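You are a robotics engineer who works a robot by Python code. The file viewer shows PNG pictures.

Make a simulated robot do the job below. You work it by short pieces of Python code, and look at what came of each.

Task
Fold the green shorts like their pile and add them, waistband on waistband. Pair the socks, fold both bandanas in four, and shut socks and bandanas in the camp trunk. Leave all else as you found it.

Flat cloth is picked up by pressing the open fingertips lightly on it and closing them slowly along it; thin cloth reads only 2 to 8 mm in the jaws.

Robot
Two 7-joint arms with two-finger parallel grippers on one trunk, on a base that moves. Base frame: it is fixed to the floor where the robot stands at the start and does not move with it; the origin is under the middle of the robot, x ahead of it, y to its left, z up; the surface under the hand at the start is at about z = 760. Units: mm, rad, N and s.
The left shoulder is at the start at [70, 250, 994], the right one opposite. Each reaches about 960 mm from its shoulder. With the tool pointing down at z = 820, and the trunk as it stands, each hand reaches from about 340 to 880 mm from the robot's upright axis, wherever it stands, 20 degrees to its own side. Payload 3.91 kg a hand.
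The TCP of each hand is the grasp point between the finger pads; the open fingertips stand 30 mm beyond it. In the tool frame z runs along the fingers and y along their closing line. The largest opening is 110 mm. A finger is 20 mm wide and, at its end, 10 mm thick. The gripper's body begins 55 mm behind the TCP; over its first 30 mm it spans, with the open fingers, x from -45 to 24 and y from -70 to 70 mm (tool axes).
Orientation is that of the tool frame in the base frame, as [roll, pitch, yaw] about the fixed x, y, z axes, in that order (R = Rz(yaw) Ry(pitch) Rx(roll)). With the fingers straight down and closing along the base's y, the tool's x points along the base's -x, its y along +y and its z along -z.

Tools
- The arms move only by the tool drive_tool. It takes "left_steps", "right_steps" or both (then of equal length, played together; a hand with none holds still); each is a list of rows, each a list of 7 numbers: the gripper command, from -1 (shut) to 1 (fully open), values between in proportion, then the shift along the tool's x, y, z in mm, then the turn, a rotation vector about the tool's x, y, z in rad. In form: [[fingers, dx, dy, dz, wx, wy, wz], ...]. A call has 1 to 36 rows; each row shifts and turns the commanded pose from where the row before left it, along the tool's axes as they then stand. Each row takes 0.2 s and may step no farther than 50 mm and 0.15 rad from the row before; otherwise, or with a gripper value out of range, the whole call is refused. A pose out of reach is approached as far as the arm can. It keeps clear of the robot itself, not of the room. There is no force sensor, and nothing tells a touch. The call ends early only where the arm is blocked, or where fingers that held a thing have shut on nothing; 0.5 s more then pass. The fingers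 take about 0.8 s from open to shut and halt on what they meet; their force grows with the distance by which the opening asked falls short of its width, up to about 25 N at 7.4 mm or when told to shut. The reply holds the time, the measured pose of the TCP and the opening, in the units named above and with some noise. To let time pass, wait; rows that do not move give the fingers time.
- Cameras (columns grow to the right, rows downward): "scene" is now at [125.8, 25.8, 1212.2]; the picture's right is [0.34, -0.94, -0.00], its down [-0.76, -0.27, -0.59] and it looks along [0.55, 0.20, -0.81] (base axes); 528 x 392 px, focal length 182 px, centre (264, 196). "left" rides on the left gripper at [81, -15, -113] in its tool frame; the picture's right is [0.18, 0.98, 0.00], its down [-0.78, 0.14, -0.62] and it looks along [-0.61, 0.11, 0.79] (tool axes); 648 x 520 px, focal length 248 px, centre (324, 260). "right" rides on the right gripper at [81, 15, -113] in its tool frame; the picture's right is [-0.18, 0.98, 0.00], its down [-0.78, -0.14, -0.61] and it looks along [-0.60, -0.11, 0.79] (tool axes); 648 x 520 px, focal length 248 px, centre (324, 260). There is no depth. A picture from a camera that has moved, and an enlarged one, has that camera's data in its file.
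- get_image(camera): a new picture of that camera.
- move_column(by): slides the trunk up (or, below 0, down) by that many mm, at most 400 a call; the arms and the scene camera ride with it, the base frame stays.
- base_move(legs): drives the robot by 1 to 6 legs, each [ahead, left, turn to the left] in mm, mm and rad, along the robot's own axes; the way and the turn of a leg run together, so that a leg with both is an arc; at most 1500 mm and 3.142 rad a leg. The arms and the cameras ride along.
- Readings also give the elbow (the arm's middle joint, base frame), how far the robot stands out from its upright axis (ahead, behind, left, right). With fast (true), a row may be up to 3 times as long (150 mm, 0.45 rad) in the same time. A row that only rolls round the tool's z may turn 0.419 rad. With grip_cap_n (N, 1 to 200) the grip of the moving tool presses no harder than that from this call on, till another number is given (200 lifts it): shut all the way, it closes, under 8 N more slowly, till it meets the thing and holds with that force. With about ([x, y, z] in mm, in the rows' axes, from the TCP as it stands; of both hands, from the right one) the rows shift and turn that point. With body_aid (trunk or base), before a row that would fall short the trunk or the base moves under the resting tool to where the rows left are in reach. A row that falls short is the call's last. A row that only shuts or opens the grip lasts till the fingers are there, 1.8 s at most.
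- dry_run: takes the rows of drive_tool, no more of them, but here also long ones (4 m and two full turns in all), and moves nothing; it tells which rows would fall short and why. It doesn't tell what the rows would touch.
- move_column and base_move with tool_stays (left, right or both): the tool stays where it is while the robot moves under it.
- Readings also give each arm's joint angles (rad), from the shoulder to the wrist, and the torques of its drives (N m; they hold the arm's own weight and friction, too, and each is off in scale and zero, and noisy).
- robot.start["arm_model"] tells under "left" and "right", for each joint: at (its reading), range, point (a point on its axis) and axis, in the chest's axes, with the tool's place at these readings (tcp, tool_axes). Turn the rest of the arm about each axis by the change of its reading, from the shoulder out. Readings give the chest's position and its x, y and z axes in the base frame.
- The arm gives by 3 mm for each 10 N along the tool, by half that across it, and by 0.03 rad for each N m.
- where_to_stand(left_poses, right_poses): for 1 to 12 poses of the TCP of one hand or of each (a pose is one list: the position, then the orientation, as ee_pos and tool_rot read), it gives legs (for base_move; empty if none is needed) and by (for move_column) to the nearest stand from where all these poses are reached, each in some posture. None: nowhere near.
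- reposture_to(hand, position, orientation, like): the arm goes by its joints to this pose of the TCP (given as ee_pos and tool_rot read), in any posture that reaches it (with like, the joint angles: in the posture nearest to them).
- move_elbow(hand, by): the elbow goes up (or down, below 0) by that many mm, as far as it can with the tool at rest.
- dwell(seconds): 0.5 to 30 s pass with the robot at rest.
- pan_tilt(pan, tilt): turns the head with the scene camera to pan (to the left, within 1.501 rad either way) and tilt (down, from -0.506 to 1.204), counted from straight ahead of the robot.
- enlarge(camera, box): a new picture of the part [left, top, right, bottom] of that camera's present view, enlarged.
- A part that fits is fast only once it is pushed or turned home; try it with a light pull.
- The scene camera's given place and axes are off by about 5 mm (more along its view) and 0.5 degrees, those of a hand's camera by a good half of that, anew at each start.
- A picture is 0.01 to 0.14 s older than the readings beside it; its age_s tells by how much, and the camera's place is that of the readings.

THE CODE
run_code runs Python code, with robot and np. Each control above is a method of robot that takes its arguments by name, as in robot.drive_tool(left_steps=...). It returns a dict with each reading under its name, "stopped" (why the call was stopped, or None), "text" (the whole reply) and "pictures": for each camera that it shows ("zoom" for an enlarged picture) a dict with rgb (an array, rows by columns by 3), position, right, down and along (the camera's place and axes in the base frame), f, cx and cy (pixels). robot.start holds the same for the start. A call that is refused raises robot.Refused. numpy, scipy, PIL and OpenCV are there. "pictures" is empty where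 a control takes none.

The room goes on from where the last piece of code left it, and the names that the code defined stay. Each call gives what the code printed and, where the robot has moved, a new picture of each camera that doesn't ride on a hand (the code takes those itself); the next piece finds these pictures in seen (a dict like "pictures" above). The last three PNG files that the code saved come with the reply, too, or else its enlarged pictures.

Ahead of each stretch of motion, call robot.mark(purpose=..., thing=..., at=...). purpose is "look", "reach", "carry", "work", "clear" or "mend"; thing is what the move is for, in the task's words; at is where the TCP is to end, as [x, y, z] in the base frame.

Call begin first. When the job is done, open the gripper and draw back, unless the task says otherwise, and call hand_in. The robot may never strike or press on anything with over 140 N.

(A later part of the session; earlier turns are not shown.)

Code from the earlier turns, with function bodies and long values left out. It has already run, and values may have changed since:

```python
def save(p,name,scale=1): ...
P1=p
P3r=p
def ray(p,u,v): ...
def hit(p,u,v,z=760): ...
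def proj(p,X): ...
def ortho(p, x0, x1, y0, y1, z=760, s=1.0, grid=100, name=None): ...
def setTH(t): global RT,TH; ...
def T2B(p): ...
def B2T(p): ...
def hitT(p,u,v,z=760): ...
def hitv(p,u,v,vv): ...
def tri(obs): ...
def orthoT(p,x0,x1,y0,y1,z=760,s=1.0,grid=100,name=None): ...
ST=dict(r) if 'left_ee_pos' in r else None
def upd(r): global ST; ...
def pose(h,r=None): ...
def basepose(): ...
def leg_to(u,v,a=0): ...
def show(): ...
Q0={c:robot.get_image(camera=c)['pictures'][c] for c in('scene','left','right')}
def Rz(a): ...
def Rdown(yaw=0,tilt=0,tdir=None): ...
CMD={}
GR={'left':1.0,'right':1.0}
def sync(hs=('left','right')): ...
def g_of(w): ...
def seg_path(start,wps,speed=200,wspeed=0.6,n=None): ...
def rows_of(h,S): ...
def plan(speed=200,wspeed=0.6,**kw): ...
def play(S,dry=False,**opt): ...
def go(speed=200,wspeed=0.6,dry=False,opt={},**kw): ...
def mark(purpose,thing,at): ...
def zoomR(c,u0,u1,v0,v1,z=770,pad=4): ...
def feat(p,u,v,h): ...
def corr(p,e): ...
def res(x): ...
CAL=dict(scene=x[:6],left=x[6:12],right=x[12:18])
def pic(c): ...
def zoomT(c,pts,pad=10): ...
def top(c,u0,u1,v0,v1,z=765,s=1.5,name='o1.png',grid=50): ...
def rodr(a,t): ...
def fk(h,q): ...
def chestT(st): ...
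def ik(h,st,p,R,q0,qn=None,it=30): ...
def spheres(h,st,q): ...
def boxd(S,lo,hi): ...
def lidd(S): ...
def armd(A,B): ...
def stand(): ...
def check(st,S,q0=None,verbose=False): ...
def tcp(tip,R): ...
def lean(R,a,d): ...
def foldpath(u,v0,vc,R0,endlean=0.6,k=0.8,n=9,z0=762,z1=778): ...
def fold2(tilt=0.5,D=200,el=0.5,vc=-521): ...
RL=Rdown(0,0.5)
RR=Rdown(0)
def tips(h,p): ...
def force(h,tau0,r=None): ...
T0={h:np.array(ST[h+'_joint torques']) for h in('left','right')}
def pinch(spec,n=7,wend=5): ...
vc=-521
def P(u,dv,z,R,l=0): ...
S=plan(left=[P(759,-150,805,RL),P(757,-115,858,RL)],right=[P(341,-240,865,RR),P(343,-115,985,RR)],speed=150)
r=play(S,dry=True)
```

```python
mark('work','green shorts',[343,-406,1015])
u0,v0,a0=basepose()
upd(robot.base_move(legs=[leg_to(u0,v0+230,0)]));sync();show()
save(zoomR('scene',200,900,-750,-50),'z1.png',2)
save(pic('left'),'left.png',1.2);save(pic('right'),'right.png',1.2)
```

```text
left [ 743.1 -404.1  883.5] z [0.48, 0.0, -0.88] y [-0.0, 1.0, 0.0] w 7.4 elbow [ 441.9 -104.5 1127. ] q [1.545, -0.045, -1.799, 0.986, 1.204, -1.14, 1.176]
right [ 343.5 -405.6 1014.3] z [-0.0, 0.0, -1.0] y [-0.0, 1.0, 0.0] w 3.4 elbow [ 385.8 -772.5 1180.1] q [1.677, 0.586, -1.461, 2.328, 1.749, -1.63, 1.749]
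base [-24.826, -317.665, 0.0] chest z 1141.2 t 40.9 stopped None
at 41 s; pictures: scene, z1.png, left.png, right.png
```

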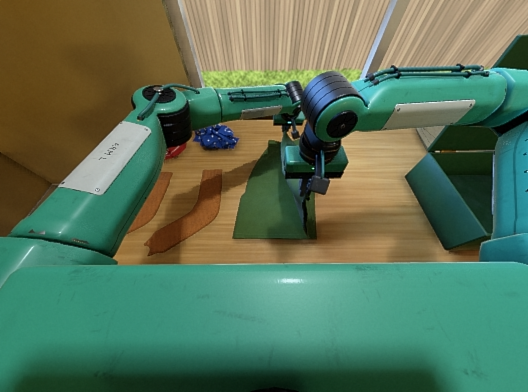

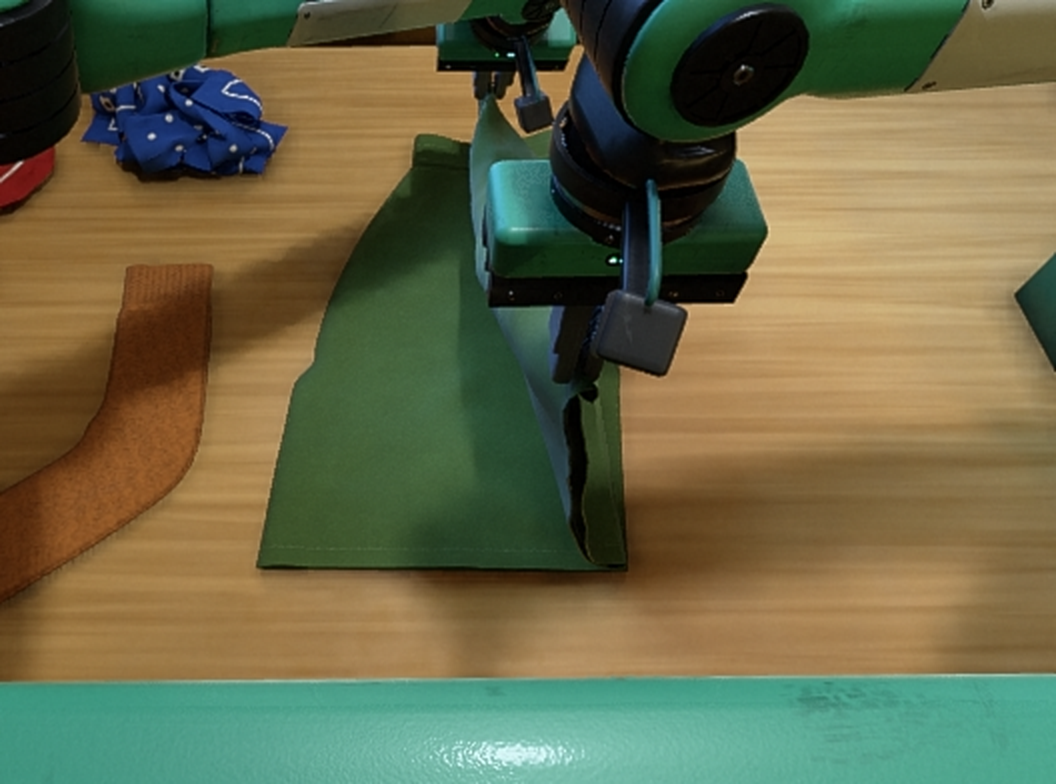

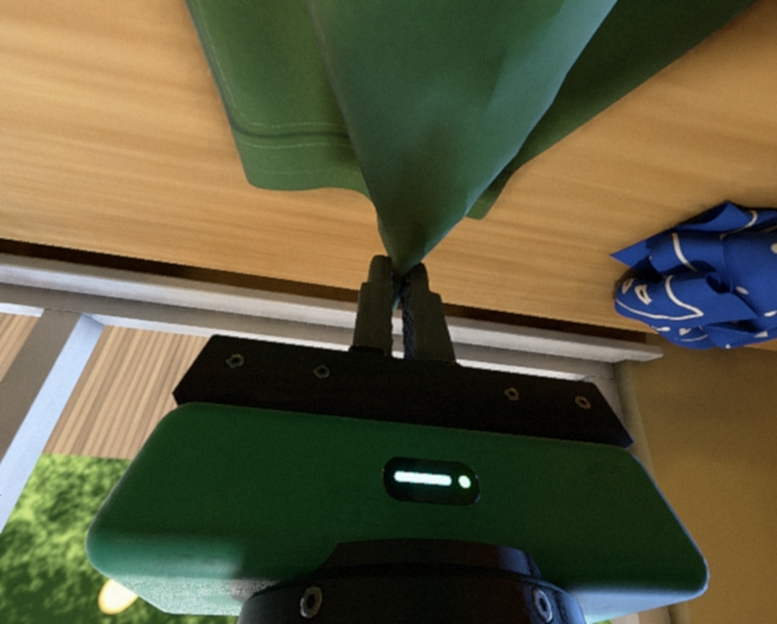

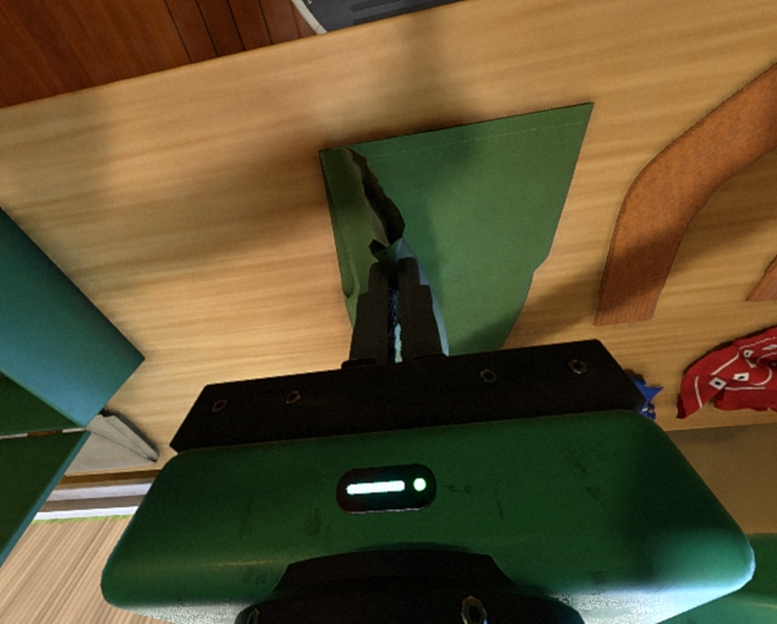

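```python
mark('work','green shorts',[341,-235,803])
S=plan(left=[P(758,143,818,RL,0.25),P(759,158,786,RL,0.5)],right=[P(342,205,878,RR,0.25),P(341,273,777,RR,0.5)],speed=140)
print(check(stand(),S,{h:ST[h+'_joint angles'] for h in S}))
r=play(S,dry=True)
if 'short' not in r['text']:
    play(S)
    save(pic('left'),'left.png',1.2);save(pic('right'),'right.png',1.2)
    top('scene',200,900,-700,-50)
```

```text
(np.float64(0.3), 50, 188, 116)
every row is in reach
left at [ 744.3 -351.   809.1] err [-0.3 -0.6 -0. ] rot err 0.004 w 7.2 elbow [ 425.6    9.7 1050. ]
right at [ 341.8 -234.   803.3] err [ 0.8 -0.4 -0. ] rot err 0.005 w 3.4 elbow [ 430.5 -484.3 1081.2]
at 46 s; pictures: scene, left.png, right.png, o1.png
```

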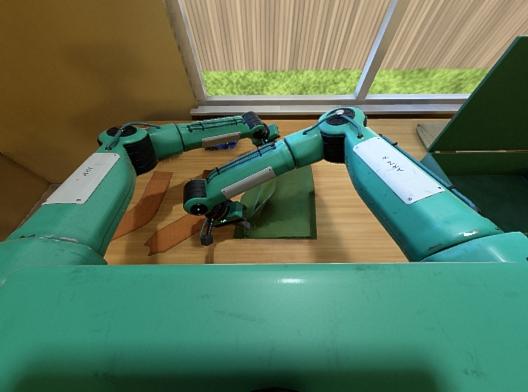

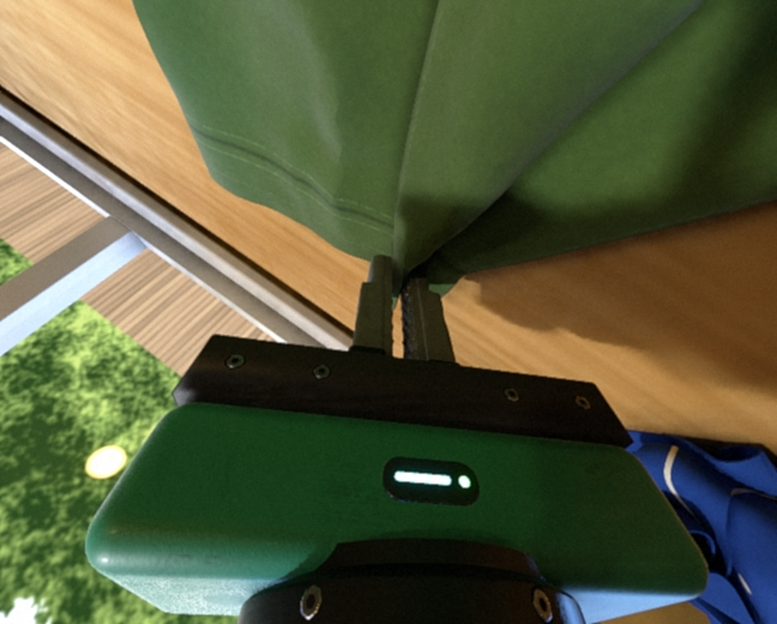

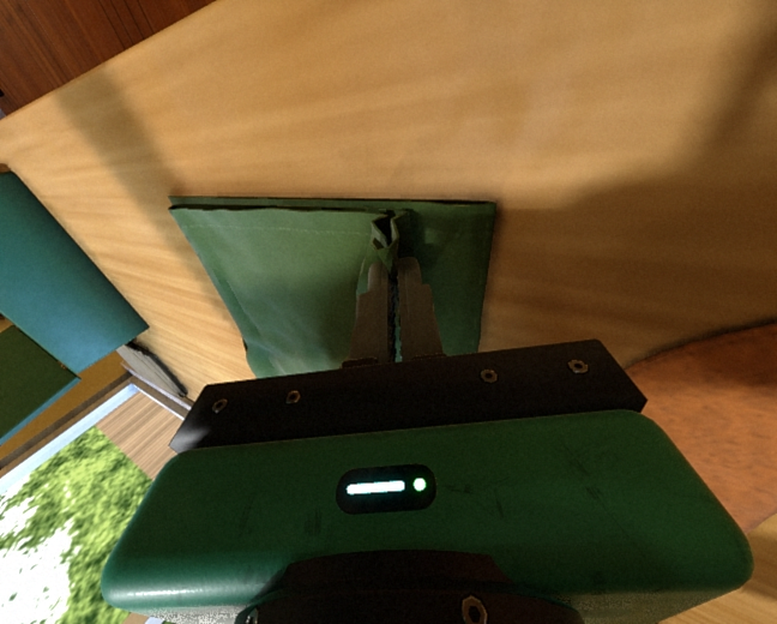

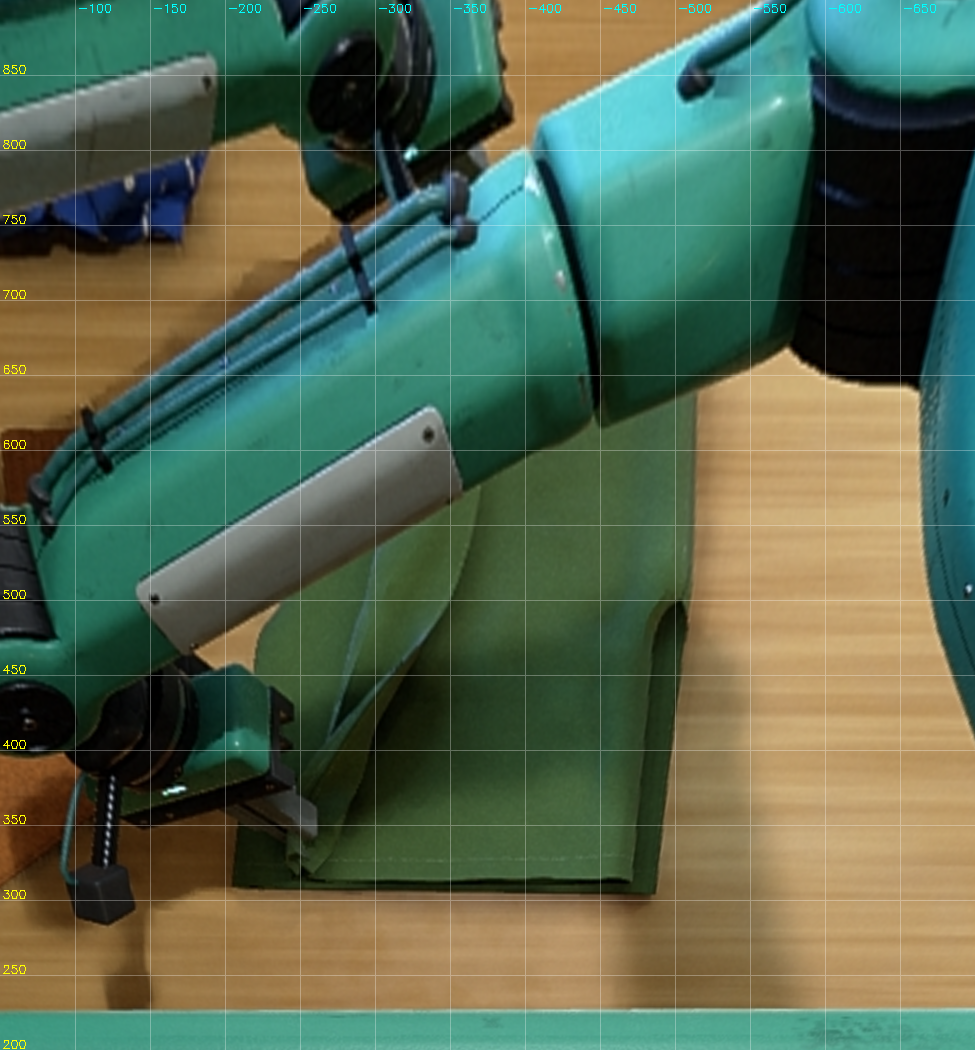

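```python
save(zoomR('scene',280,800,-540,-180),'z1.png',2)
save(corr(robot.enlarge(camera='left',box=[100,0,560,300])['pictures']['zoom'],CAL['left']),'z2.png',1.5)
save(corr(robot.enlarge(camera='right',box=[120,130,440,330])['pictures']['zoom'],CAL['right']),'z3.png',1.5)
```

```text
at 51 s; pictures: z1.png, z2.png, z3.png
```

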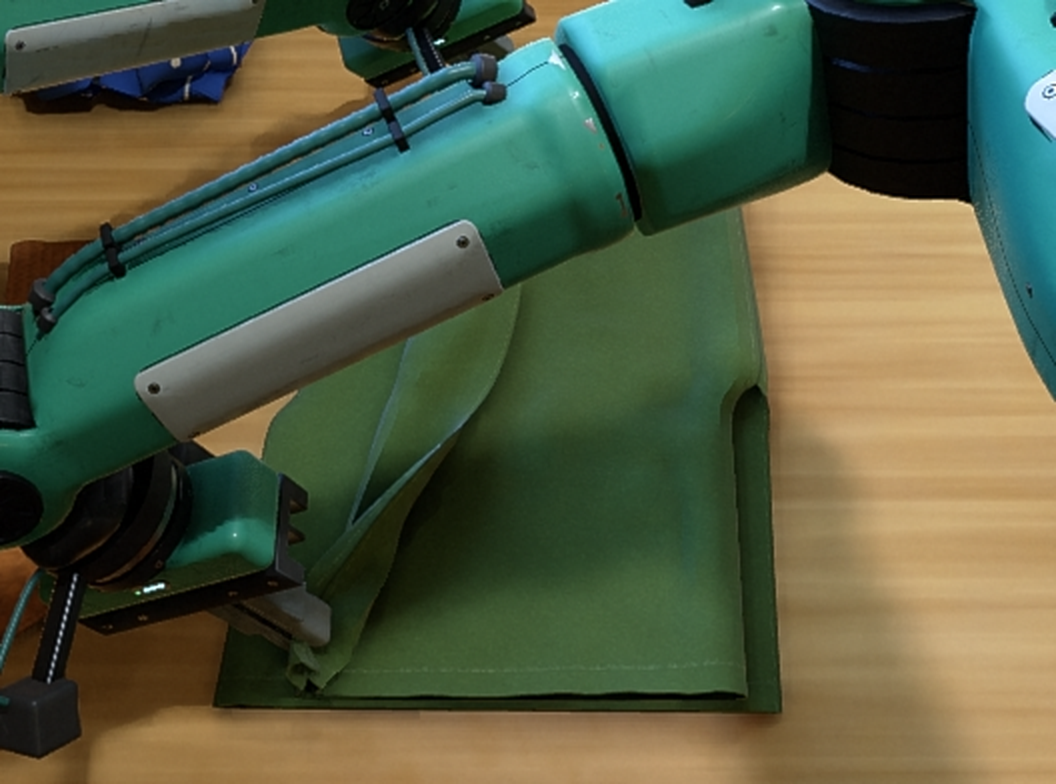

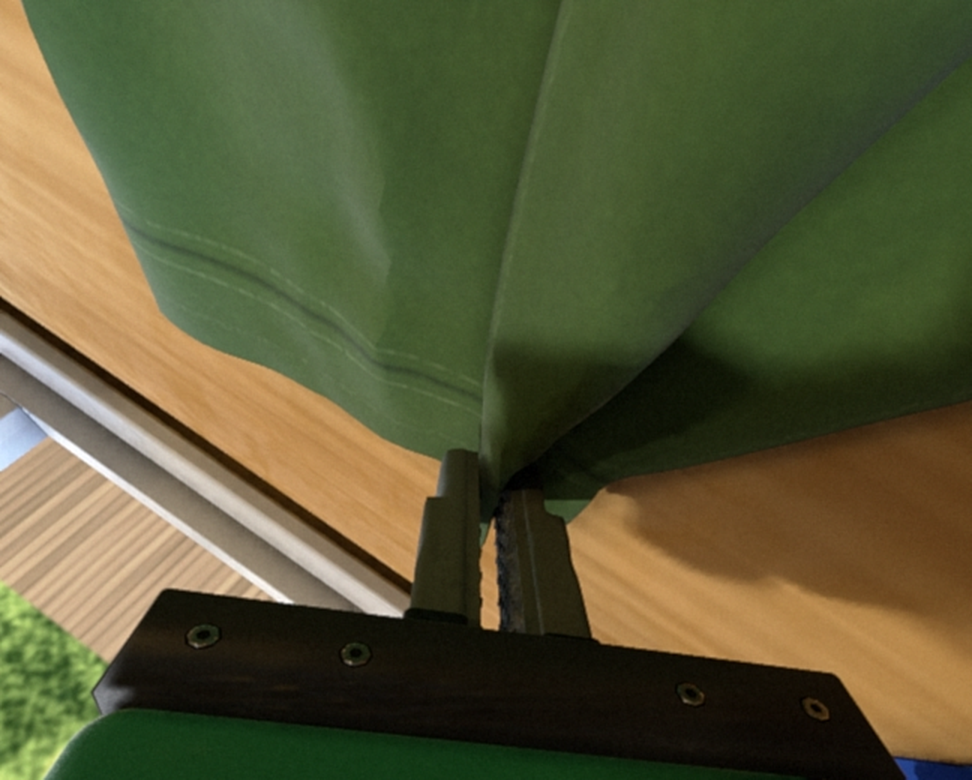

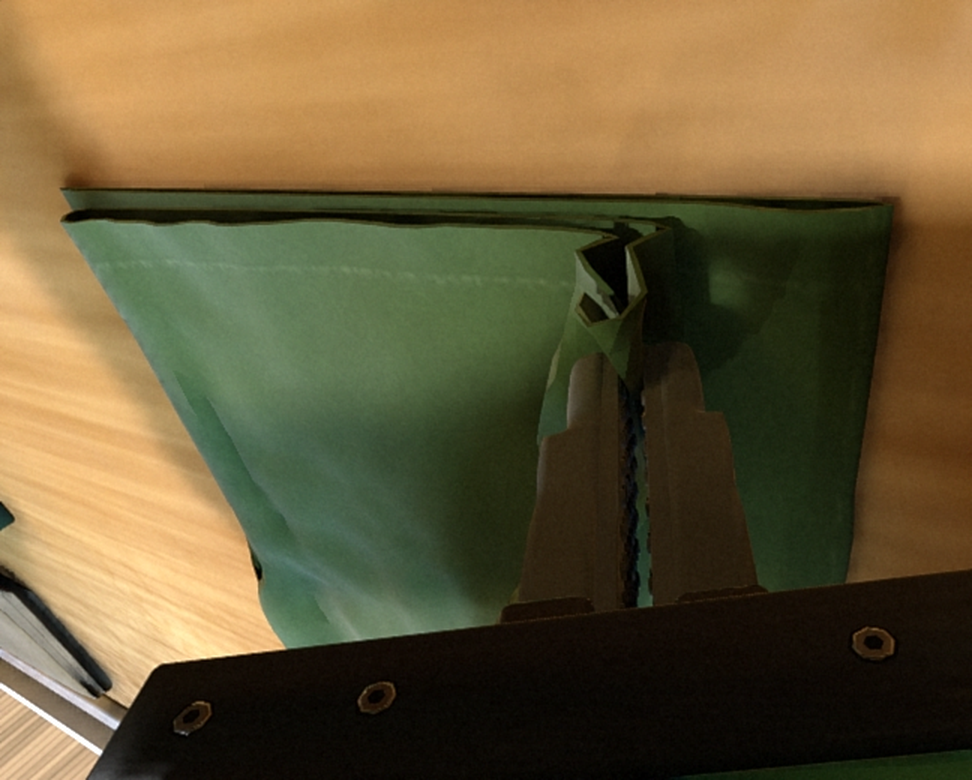

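```python
mark('clear','green shorts',[345,-230,900])
def PG(u,v,z,R,l,w):
    Q=lean(R,l,-np.pi/2);return (tcp([u,v,z],Q),Q,g_of(w))
go(left=[PG(759,-360,785,RL,0.25,24),PG(759,-315,784,RL,0.05,30)],right=[PG(341,-245,775,RR,0.25,22),PG(341,-198,773,RR,0.05,30)],speed=60)
go(left=[PG(740,-280,870,RL,0,40),PG(700,-200,960,Rdown(0,0.3),0,46)],right=[PG(350,-205,850,RR,0,40),PG(440,-330,930,RR,0,46)],speed=180)
top('scene',200,900,-700,-50)
save(pic('left'),'left.png',1.2);save(pic('right'),'right.png',1.2)
```

```text
left at [ 745.2 -313.7  811.3] err [0.6 0.  1. ] rot err 0.004 w 30.7 elbow [ 438.2  -21.8 1090.1]
right at [ 342.1 -196.8  803.3] err [ 1.1 -0.3  0.3] rot err 0.005 w 30.5 elbow [ 435.7 -538.  1062.9]
left at [ 691.  -200.8  989.1] err [-0.1 -0.8  0.4] rot err 0.002 w 45.6 elbow [ 406.4   94.3 1194.1]
right at [ 440.6 -331.2  960.3] err [ 0.6 -1.2  0.3] rot err 0.005 w 44.4 elbow [ 421.3 -701.7 1149.2]
at 55 s; pictures: scene, o1.png, left.png, right.png
```

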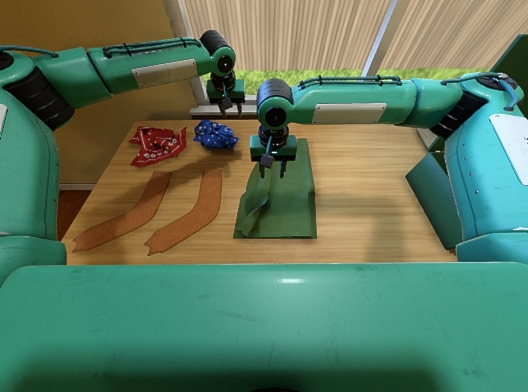

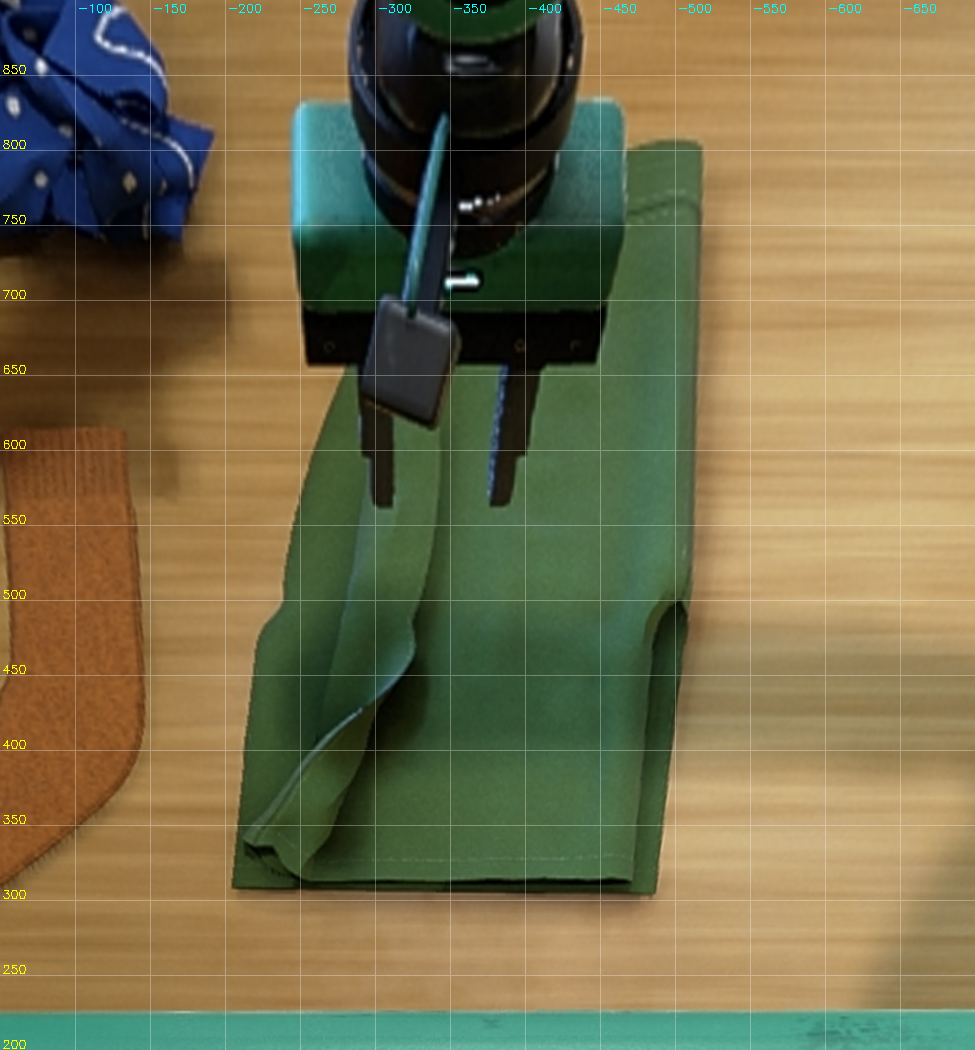

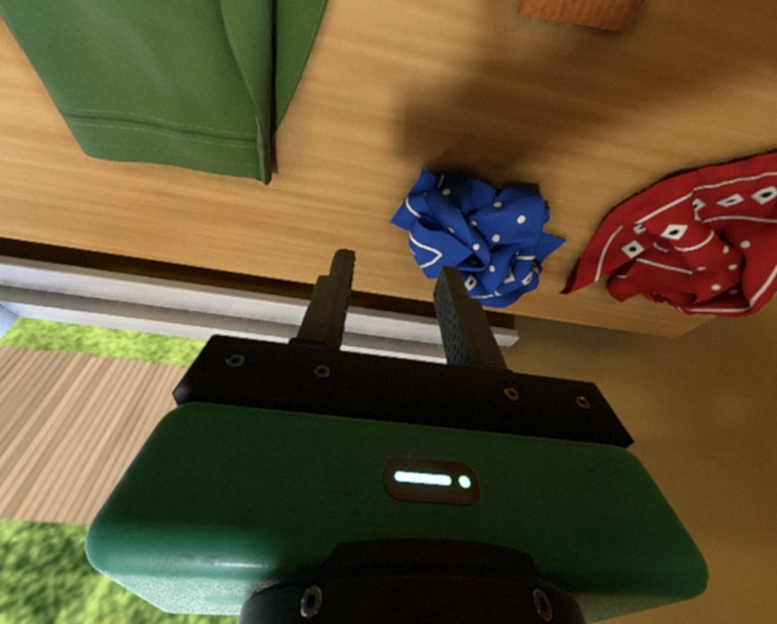

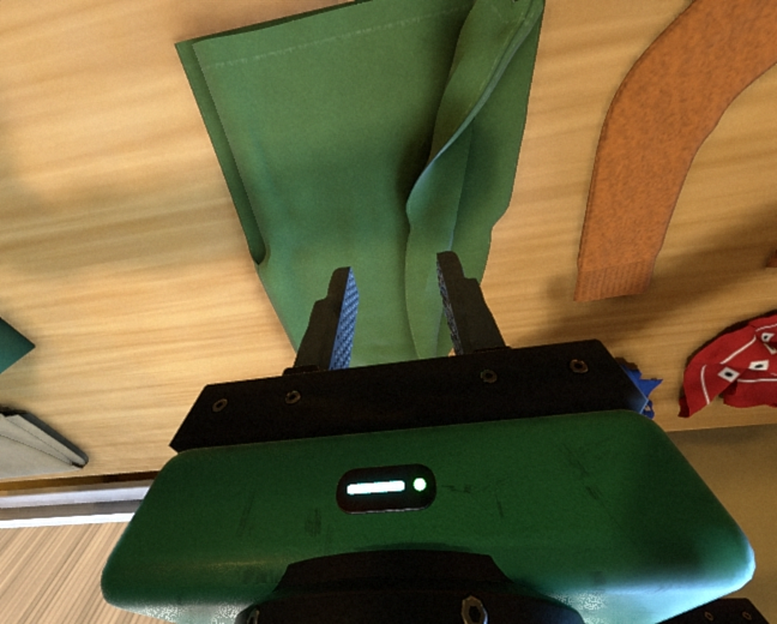

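```python
mark('mend','green shorts',[500,-205,810])
go(right=[PG(470,-375,815,RR,0,0),PG(470,-360,770,RR,0,0)],speed=150)
go(right=[PG(480,-290,770,RR,0,0),PG(500,-235,776,RR,0,0),PG(510,-200,786,RR,0,0)],speed=80)
save(pic('right'),'right.png',1.2);save(pic('left'),'left.png',1.2)
top('scene',200,900,-700,-50);
```

```text
right at [ 471.  -361.3  799.7] err [ 1.  -1.3 -0.3] rot err 0.005 w 0.0 elbow [ 407.2 -718.9 1066. ]
right at [ 511.2 -200.6  816.3] err [ 1.2 -0.6  0.3] rot err 0.003 w 0.0 elbow [ 436.2 -561.7 1060. ]
at 60 s; pictures: scene, right.png, left.png, o1.png
```

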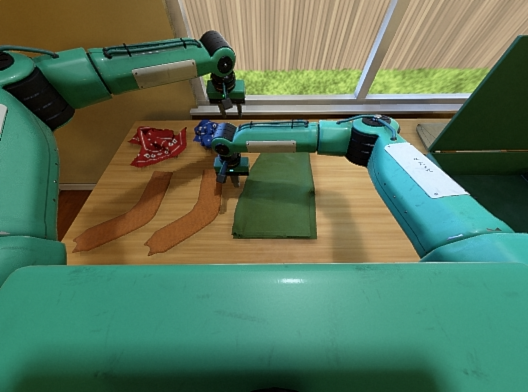

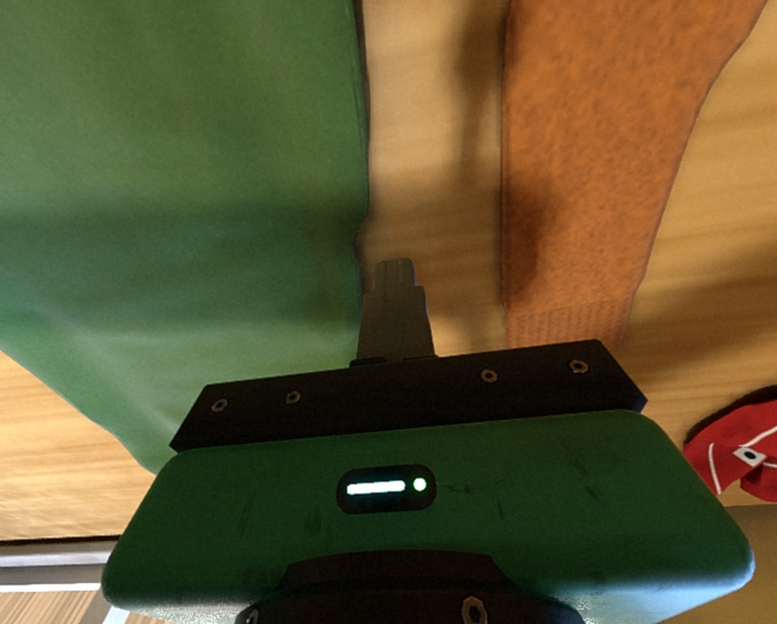

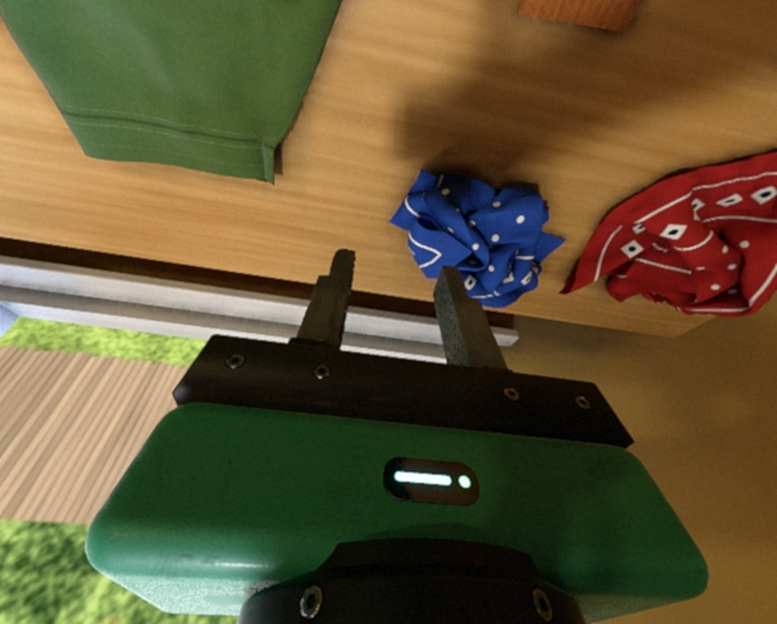

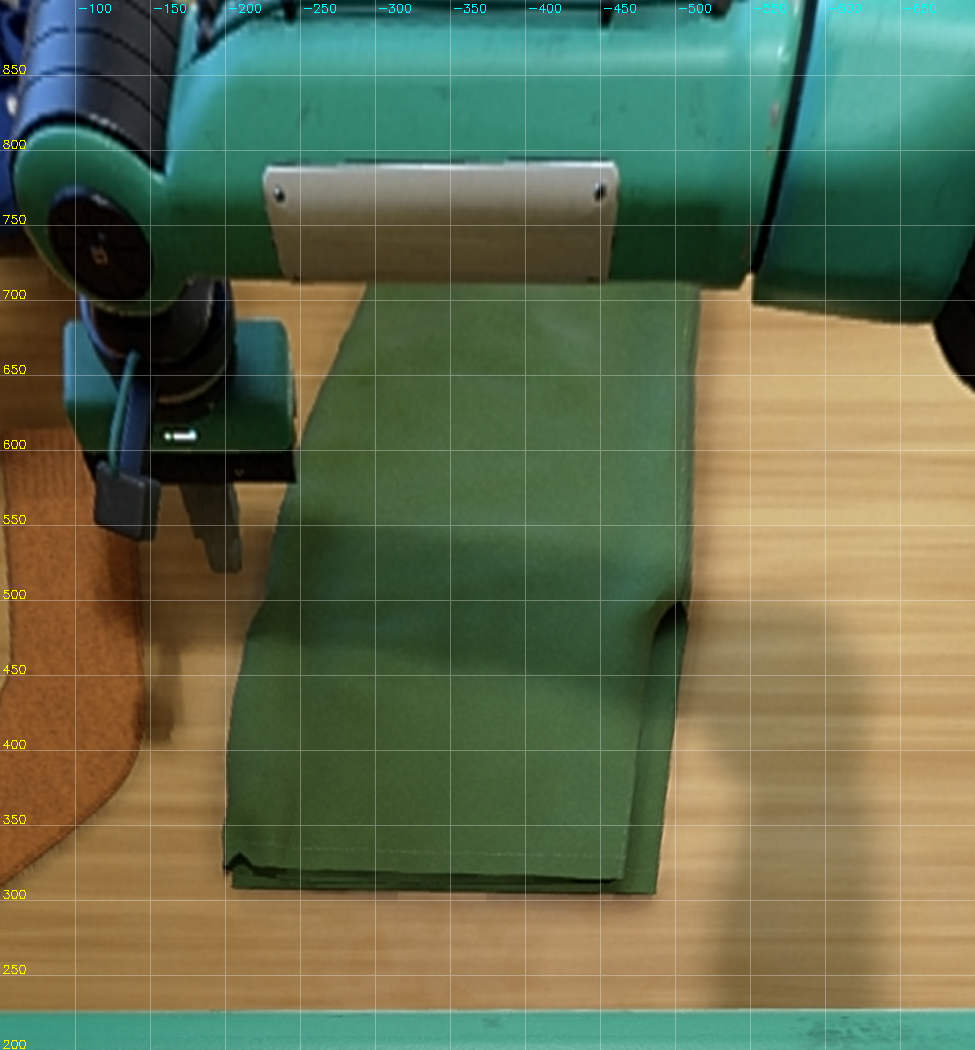

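```python
mark('look','camp trunk lid',[511,-200,816])
upd(robot.pan_tilt(pan=-0.55,tilt=0.8))
Zh=zoomT('scene',[(620,-1030,1170),(620,-1210,1170),(640,-1030,1270),(640,-1210,1270)],pad=8);save(Zh,'z1.png',2)
Zt=zoomT('scene',[(260,-890,760),(260,-1350,760),(640,-890,1270),(640,-1350,1270),(260,-1350,900)],pad=8);save(Zt,'z2.png',2)
top('left',550,900,-600,-200,z=775,s=2.5,name='o1.png');
```

```text
at 61 s; pictures: scene, z1.png, z2.png, o1.png
```

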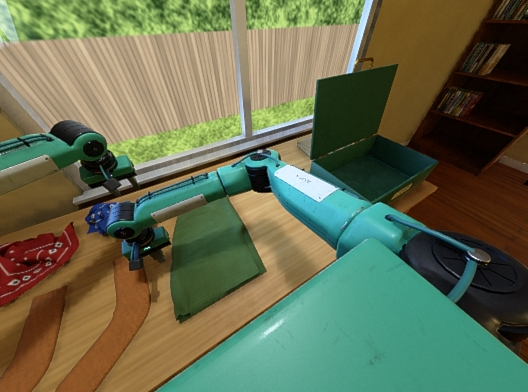

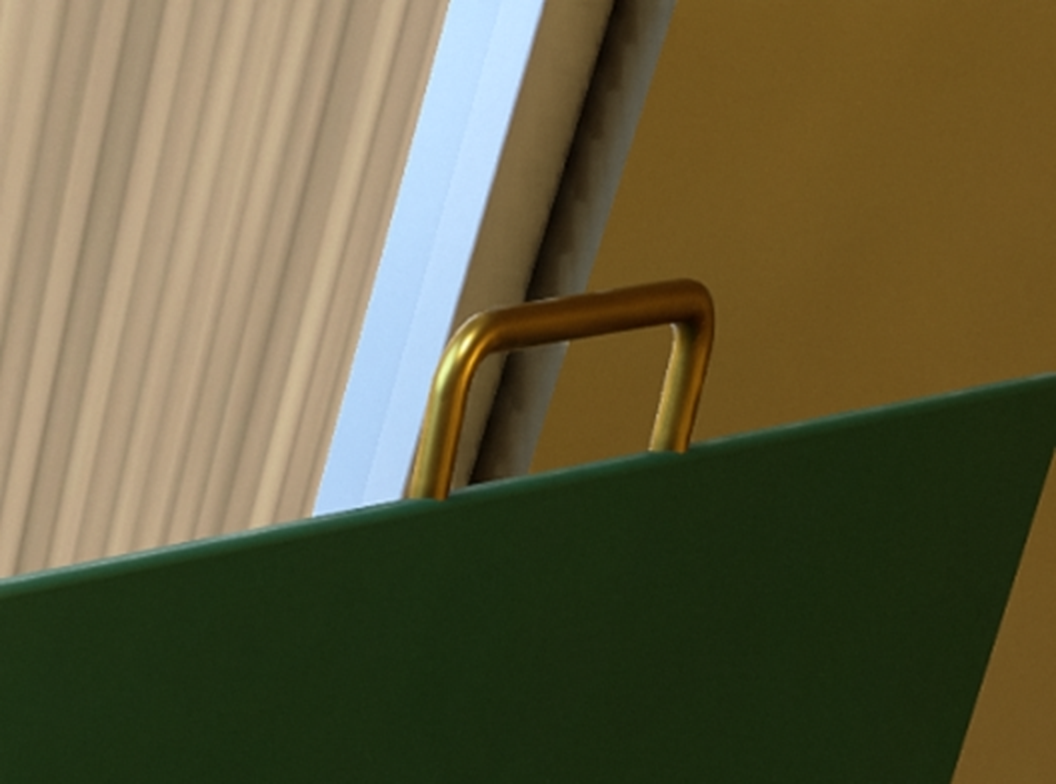

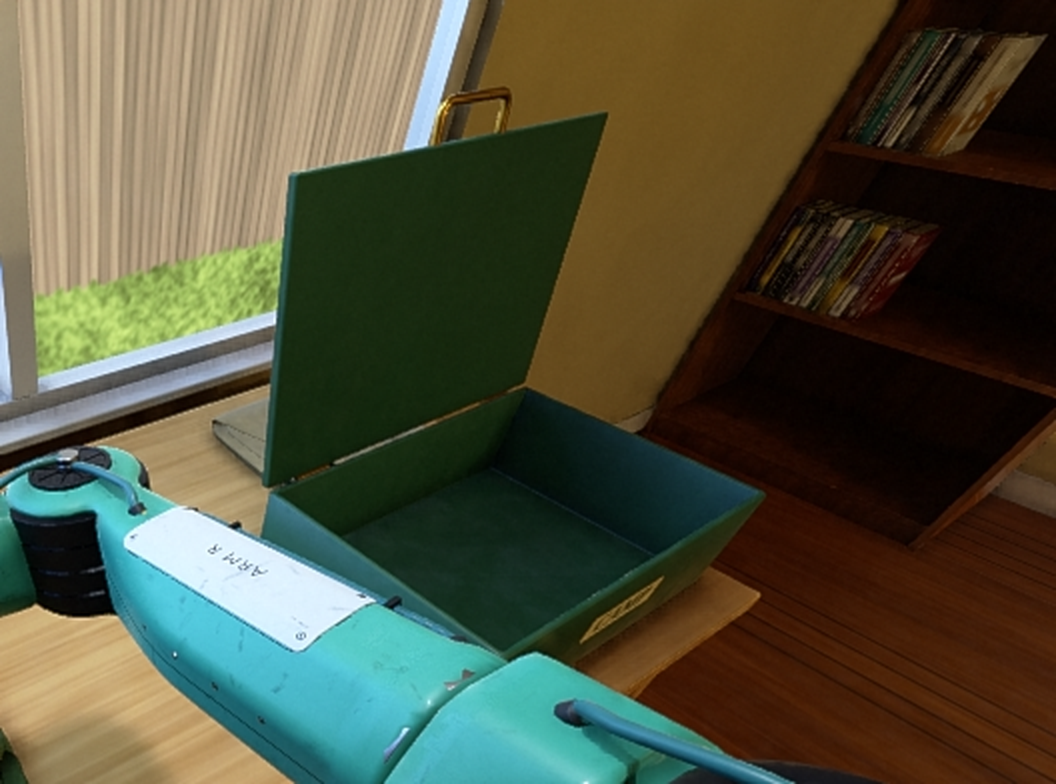

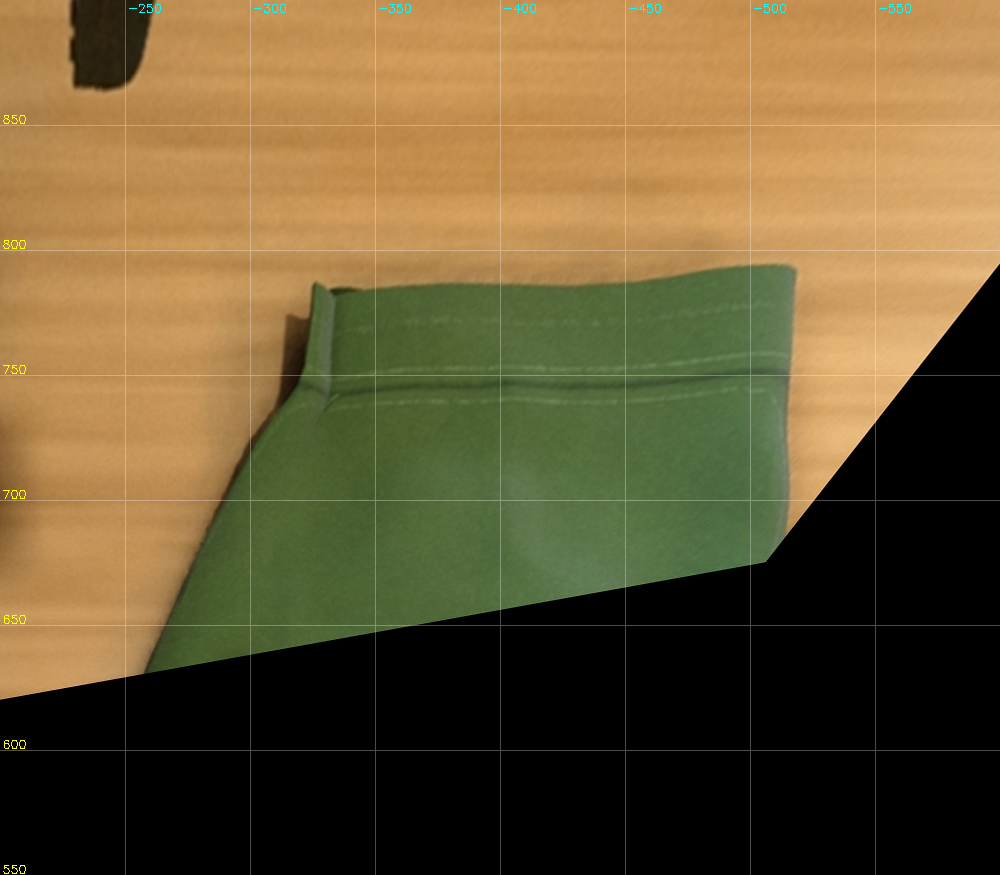

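```python
print('lid TL',hitv(Zt,296/2,178/2,-896),'TR',hitv(Zt,607/2,114/2,-1354),'BL',hitv(Zt,271/2,486/2,-896))
print('trunk BL',hitv(Zt,272/2,494/2,-896),'BR',hitv(Zt,525/2,388/2,-1354),'FR',hitv(Zt,765/2,495/2,-1354), hitT(Zt,765/2,495/2,888),hitT(Zt,525/2,388/2,888))
cP1=corr(P1,CAL['scene']);cQ=corr(Q0['scene'],CAL['scene'])
print('TL tri',tri([(Zt,296/2,178/2),(cP1,649/2.5,93/2.5),(cQ,391,117)]))
def hitu(p,u,v,uu):
    o=B2T(p['position']); d=B2T(ray(p,u,v)); return o+d*(uu-o[0])/d[0]
for n,(a,b) in dict(lb=(428,497),rb=(667,452),lc=(465,335),rc=(702,296),mid=(585,316),midtop=(583,293),midbot=(587,338)).items():
    print(n,hitu(Zh,a/2,b/2,625),hitu(Zh,a/2,b/2,640))
print('bar tri',tri([(Zh,585/2,316/2),(cP1,710/2.5,63/2.5),(corr(P3r,CAL['right']),57/1.5,717/1.5)]))
```

```text
lid TL [ 621.8 -896.  1198.4] TR [  614.8 -1354.   1202.9] BL [ 574.1 -896.   900.5]
trunk BL [ 570.1 -896.   891.8] BR [  567.4 -1354.    899.1] FR [  266.7 -1354.    900.5] [  271.1 -1380.6   888. ] [  578.5 -1377.6   888. ]
TL tri (array([ 620.5, -893.6, 1200.2]), [array([-0.3, -0.8]), array([-0.5, -0.2]), array([0.3, 0.9])])
lb [  625.  -1081.8  1201.9] [  640.  -1102.6  1197.1]
rb [  625.  -1180.9  1201.5] [  640.  -1204.5  1196.7]
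lc [  625.  -1077.5  1237.1] [  640.  -1098.2  1233.3]
rc [  625.  -1172.4  1237.2] [  640.  -1195.8  1233.4]
mid [  625.  -1124.5  1237. ] [  640.  -1146.5  1233.2]
midtop [  625.  -1120.6  1242.1] [  640.  -1142.5  1238.5]
midbot [  625.  -1128.3  1232. ] [  640.  -1150.4  1228. ]
bar tri (array([  634.2, -1134.9,  1233.7]), [array([-4.5,  2.6]), array([0.3, 0.4]), array([-1.1,  1.8])])
at 61 s; pictures: none, as the robot has not moved
```

```python
HG=np.array([575,895.]);RB=344
def lidpose(ang,yaw,side,tl,back=0,v=-1122,HG_=None,RB_=None):
    """ang: opening angle of the lid; tl: tool tilt from straight down toward +u; side: lean of fingers toward -v"""
    H=HG if HG_ is None else HG_; rb=RB if RB_ is None else RB_
    bar=np.array([H[0]-rb*np.cos(ang),v,H[1]+rb*np.sin(ang)])
    R=lean(lean(Rdown(yaw),side,-np.pi/2),tl,0)
    return (bar-R[:,2]*(13+back),R)
A0=np.arctan2(1236-895,-(629-575));print(A0)
def lidpath(yaw,side,t0,t1,n=9):
    return [(*lidpose(a,yaw,side,t0+(t1-t0)*(A0-a)/A0),0) for a in np.linspace(A0,0.005,n)]
for st in((40,-415,0,1141),(20,-430,0,1141)):
  for yaw in(np.pi/2,-np.pi/2):
    for side in(0,0.35,0.6):
      for t0,t1 in((0.2,1.1),(0.3,1.3)):
        print(st,round(yaw,1),side,t0,t1,[float(x) for x in check(st,{'right':lidpath(yaw,side,t0,t1)})])
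for yl,yr in((-1,1),(1,-1),(1,1),(-1,-1)):
    a=lean(Rdown(yl*np.pi/2),-0.1,0);b=lean(Rdown(yr*np.pi/2),-0.1,0)
    print(yl,yr);check((40,-415,0,1141),{'left':[(tcp([770,-345,763],a),a)],'right':[(tcp([770,-488,763],b),b)]},verbose=True)
```

```text
1.7278499429420877
(40, -415, 0, 1141) 1.6 0 0.2 1.1 [100.3, 1000000000.0, -18.0, 270.0]
(40, -415, 0, 1141) 1.6 0 0.3 1.3 [153.6, 1000000000.0, -18.0, 267.0]
(40, -415, 0, 1141) 1.6 0.35 0.2 1.1 [77.8, 1000000000.0, -18.0, 283.0]
(40, -415, 0, 1141) 1.6 0.35 0.3 1.3 [138.4, 1000000000.0, -18.0, 280.0]
(40, -415, 0, 1141) 1.6 0.6 0.2 1.1 [57.5, 1000000000.0, -18.0, 288.0]
(40, -415, 0, 1141) 1.6 0.6 0.3 1.3 [134.6, 1000000000.0, -18.0, 283.0]
(40, -415, 0, 1141) -1.6 0 0.2 1.1 [76.6, 1000000000.0, -18.0, 275.0]
(40, -415, 0, 1141) -1.6 0 0.3 1.3 [97.3, 1000000000.0, -18.0, 272.0]
(40, -415, 0, 1141) -1.6 0.35 0.2 1.1 [101.0, 1000000000.0, -18.0, 275.0]
(40, -415, 0, 1141) -1.6 0.35 0.3 1.3 [132.7, 1000000000.0, -18.0, 272.0]
(40, -415, 0, 1141) -1.6 0.6 0.2 1.1 [123.6, 1000000000.0, -18.0, 275.0]
(40, -415, 0, 1141) -1.6 0.6 0.3 1.3 [183.0, 1000000000.0, -18.0, 274.0]
(20, -430, 0, 1141) 1.6 0 0.2 1.1 [79.9, 1000000000.0, -18.0, 272.0]
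(20, -430, 0, 1141) 1.6 0 0.3 1.3 [116.4, 1000000000.0, -18.0, 269.0]
(20, -430, 0, 1141) 1.6 0.35 0.2 1.1 [50.2, 1000000000.0, -18.0, 286.0]
(20, -430, 0, 1141) 1.6 0.35 0.3 1.3 [116.9, 1000000000.0, -18.0, 282.0]
(20, -430, 0, 1141) 1.6 0.6 0.2 1.1 [30.2, 1000000000.0, -18.0, 286.0]
(20, -430, 0, 1141) 1.6 0.6 0.3 1.3 [98.0, 1000000000.0, -18.0, 282.0]
(20, -430, 0, 1141) -1.6 0 0.2 1.1 [62.2, 1000000000.0, -18.0, 276.0]
(20, -430, 0, 1141) -1.6 0 0.3 1.3 [81.8, 1000000000.0, -18.0, 274.0]
(20, -430, 0, 1141) -1.6 0.35 0.2 1.1 [80.0, 1000000000.0, -18.0, 278.0]
(20, -430, 0, 1141) -1.6 0.35 0.3 1.3 [113.9, 1000000000.0, -18.0, 274.0]
(20, -430, 0, 1141) -1.6 0.6 0.2 1.1 [104.6, 1000000000.0, -18.0, 275.0]
(20, -430, 0, 1141) -1.6 0.6 0.3 1.3 [173.0, 1000000000.0, -18.0, 274.0]
-1 1
0 {'left': ([1.4, 0.14, -1.71, 0.82, 1.62, -1.41, -0.89], [503.0, -130.0, 1069.0]), 'right': ([1.37, 0.15, -1.63, 0.83, 1.55, -1.44, -0.89], [501.0, -704.0, 1059.0])} 0.1 39 144
1 -1
0 {'left': ([1.43, 0.13, -1.8, 0.82, 1.7, -1.37, 2.25], [505.0, -132.0, 1081.0]), 'right': ([1.37, 0.15, -1.65, 0.83, 1.56, -1.44, 2.25], [502.0, -704.0, 1061.0])} 0.1 -31 144
1 1
0 {'left': ([1.43, 0.13, -1.8, 0.82, 1.7, -1.37, 2.25], [505.0, -132.0, 1081.0]), 'right': ([1.37, 0.15, -1.63, 0.83, 1.55, -1.44, -0.89], [501.0, -704.0, 1059.0])} 0.1 -5 144
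-1 -1
0 {'left': ([1.4, 0.14, -1.71, 0.82, 1.62, -1.41, -0.89], [503.0, -130.0, 1069.0]), 'right': ([1.37, 0.15, -1.65, 0.83, 1.56, -1.44, 2.25], [502.0, -704.0, 1061.0])} 0.1 -5 144
at 61 s; pictures: none, as the robot has not moved
```

```python
check((40,-415,0,1141),{'right':lidpath(np.pi/2,0.35,0.2,1.1)},verbose=True)
for st in((40,-415,0,1141),(-60,-520,0,1141),(-120,-600,0,1141),(-180,-650,0,1141)):
  for yaw in(np.pi/2,-np.pi/2):
    for side in(0,0.5,0.9):
      for t0,t1 in((0.2,0.9),(0.6,0.9)):
        c=check(st,{'right':lidpath(yaw,side,t0,t1)})
        if c[0]<10:print(st,round(yaw,1),side,t0,t1,[float(x) for x in c])
```

```text
0 {'right': ([2.08, 1.14, -1.54, 1.1, 1.18, -1.87, -1.72], [274.0, -1020.0, 1233.0])} 0.0 1000000000 -18
1 {'right': ([2.16, 1.36, -1.52, 1.41, 1.21, -1.89, -1.63], [198.0, -1052.0, 1200.0])} 0.0 1000000000 -18
2 {'right': ([2.08, 1.57, -1.35, 1.66, 1.23, -1.88, -1.59], [126.0, -1065.0, 1155.0])} 0.5 1000000000 -18
3 {'right': ([1.93, 1.81, -1.21, 1.87, 1.31, -1.76, -1.56], [36.0, -1058.0, 1120.0])} 0.5 1000000000 -18
4 {'right': ([1.87, 2.08, -1.22, 2.03, 1.39, -1.53, -1.58], [-63.0, -1023.0, 1094.0])} 0.5 1000000000 -18
5 {'right': ([1.9, 2.34, -1.35, 2.14, 1.41, -1.29, -1.67], [-141.0, -966.0, 1059.0])} 0.5 1000000000 -18
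6 {'right': ([1.93, 2.54, -1.52, 2.19, 1.42, -1.03, -1.8], [-186.0, -909.0, 1030.0])} 14.3 1000000000 -18
7 {'right': ([1.68, 2.54, -1.76, 2.19, 1.54, -0.49, -1.95], [-205.0, -909.0, 1104.0])} 77.8 1000000000 -18
8 {'right': ([1.66, 2.54, -2.02, 2.1, 1.95, -0.18, -2.46], [-206.0, -908.0, 1104.0])} 77.8 1000000000 -18
(40, -415, 0, 1141) 1.6 0.9 0.2 0.9 [0.5, 1000000000.0, -18.0, 293.0]
(40, -415, 0, 1141) 1.6 0.9 0.6 0.9 [0.5, 1000000000.0, -18.0, 289.0]
(-60, -520, 0, 1141) 1.6 0 0.2 0.9 [0.5, 1000000000.0, -18.0, 292.0]
(-60, -520, 0, 1141) 1.6 0 0.6 0.9 [0.5, 1000000000.0, -18.0, 291.0]
(-60, -520, 0, 1141) -1.6 0 0.2 0.9 [0.9, 1000000000.0, -18.0, 280.0]
(-60, -520, 0, 1141) -1.6 0 0.6 0.9 [1.0, 1000000000.0, -18.0, 280.0]
(-120, -600, 0, 1141) 1.6 0 0.2 0.9 [0.5, 1000000000.0, -18.0, 298.0]
(-120, -600, 0, 1141) 1.6 0 0.6 0.9 [0.5, 1000000000.0, -18.0, 298.0]
(-120, -600, 0, 1141) -1.6 0 0.2 0.9 [0.5, 1000000000.0, -18.0, 266.0]
(-120, -600, 0, 1141) -1.6 0 0.6 0.9 [0.5, 1000000000.0, -18.0, 266.0]
(-180, -650, 0, 1141) 1.6 0 0.6 0.9 [0.5, 1000000000.0, -18.0, 264.0]
(-180, -650, 0, 1141) -1.6 0 0.6 0.9 [0.5, 1000000000.0, -18.0, 254.0]
at 61 s; pictures: none, as the robot has not moved
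```

```python
YL=Rdown(-np.pi/2);YR=Rdown(np.pi/2)
aL=lean(YL,-0.1,0);aR=lean(YR,-0.1,0)
u0,v0,_=basepose();off=np.array([u0-40,v0+415,0])
mark('reach','green shorts',tcp([769,-345,835],aL))
S=plan(left=[(tcp([769,-345,835],aL)+off,aL,g_of(55))],right=[([540,-290,900],Rdown(0.6),g_of(25)),(tcp([769,-486,835],aR)+off,aR,g_of(55))],speed=200,wspeed=0.7)
print(check(stand(),S,{h:ST[h+'_joint angles'] for h in S}))
r=play(S,dry=True)
if 'short' not in r['text']:
    play(S)
    upd(robot.base_move(legs=[leg_to(40,-415,0)]));sync();show()
    upd(robot.pan_tilt(pan=0,tilt=1.0))
    save(pic('left'),'left.png',1.2);save(pic('right'),'right.png',1.2)
    top('scene',250,900,-700,-100)
```

```text
(np.float64(0.5), 1, 213, 278)
every row is in reach
left at [ 707.4 -247.9  865.4] err [ 0.1 -0.2  0.5] rot err 0.004 w 54.7 elbow [ 439.5  -12.8 1114.1]
right at [ 707.7 -389.2  865.4] err [ 0.5 -0.5  0.5] rot err 0.007 w 55.9 elbow [ 437.6 -625.5 1098.1]
left [ 772.6 -343.5  865.6] z [-0.1, 0.0, -1.0] y [1.0, -0.0, -0.1] w 54.7 elbow [ 505.6 -108.5 1114. ] q [1.51, 0.185, -1.703, 0.937, 1.67, -1.489, -0.827]
right [ 773.4 -483.9  865.8] z [-0.1, -0.0, -1.0] y [-1.0, -0.0, 0.1] w 55.9 elbow [ 503.6 -719.  1097.9] q [1.464, 0.192, -1.602, 0.935, 1.58, -1.539, -0.829]
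base [43.656, -411.598, -0.002] chest z 1140.8 t 66.9 stopped None
at 68 s; pictures: scene, left.png, right.png, o1.png
```

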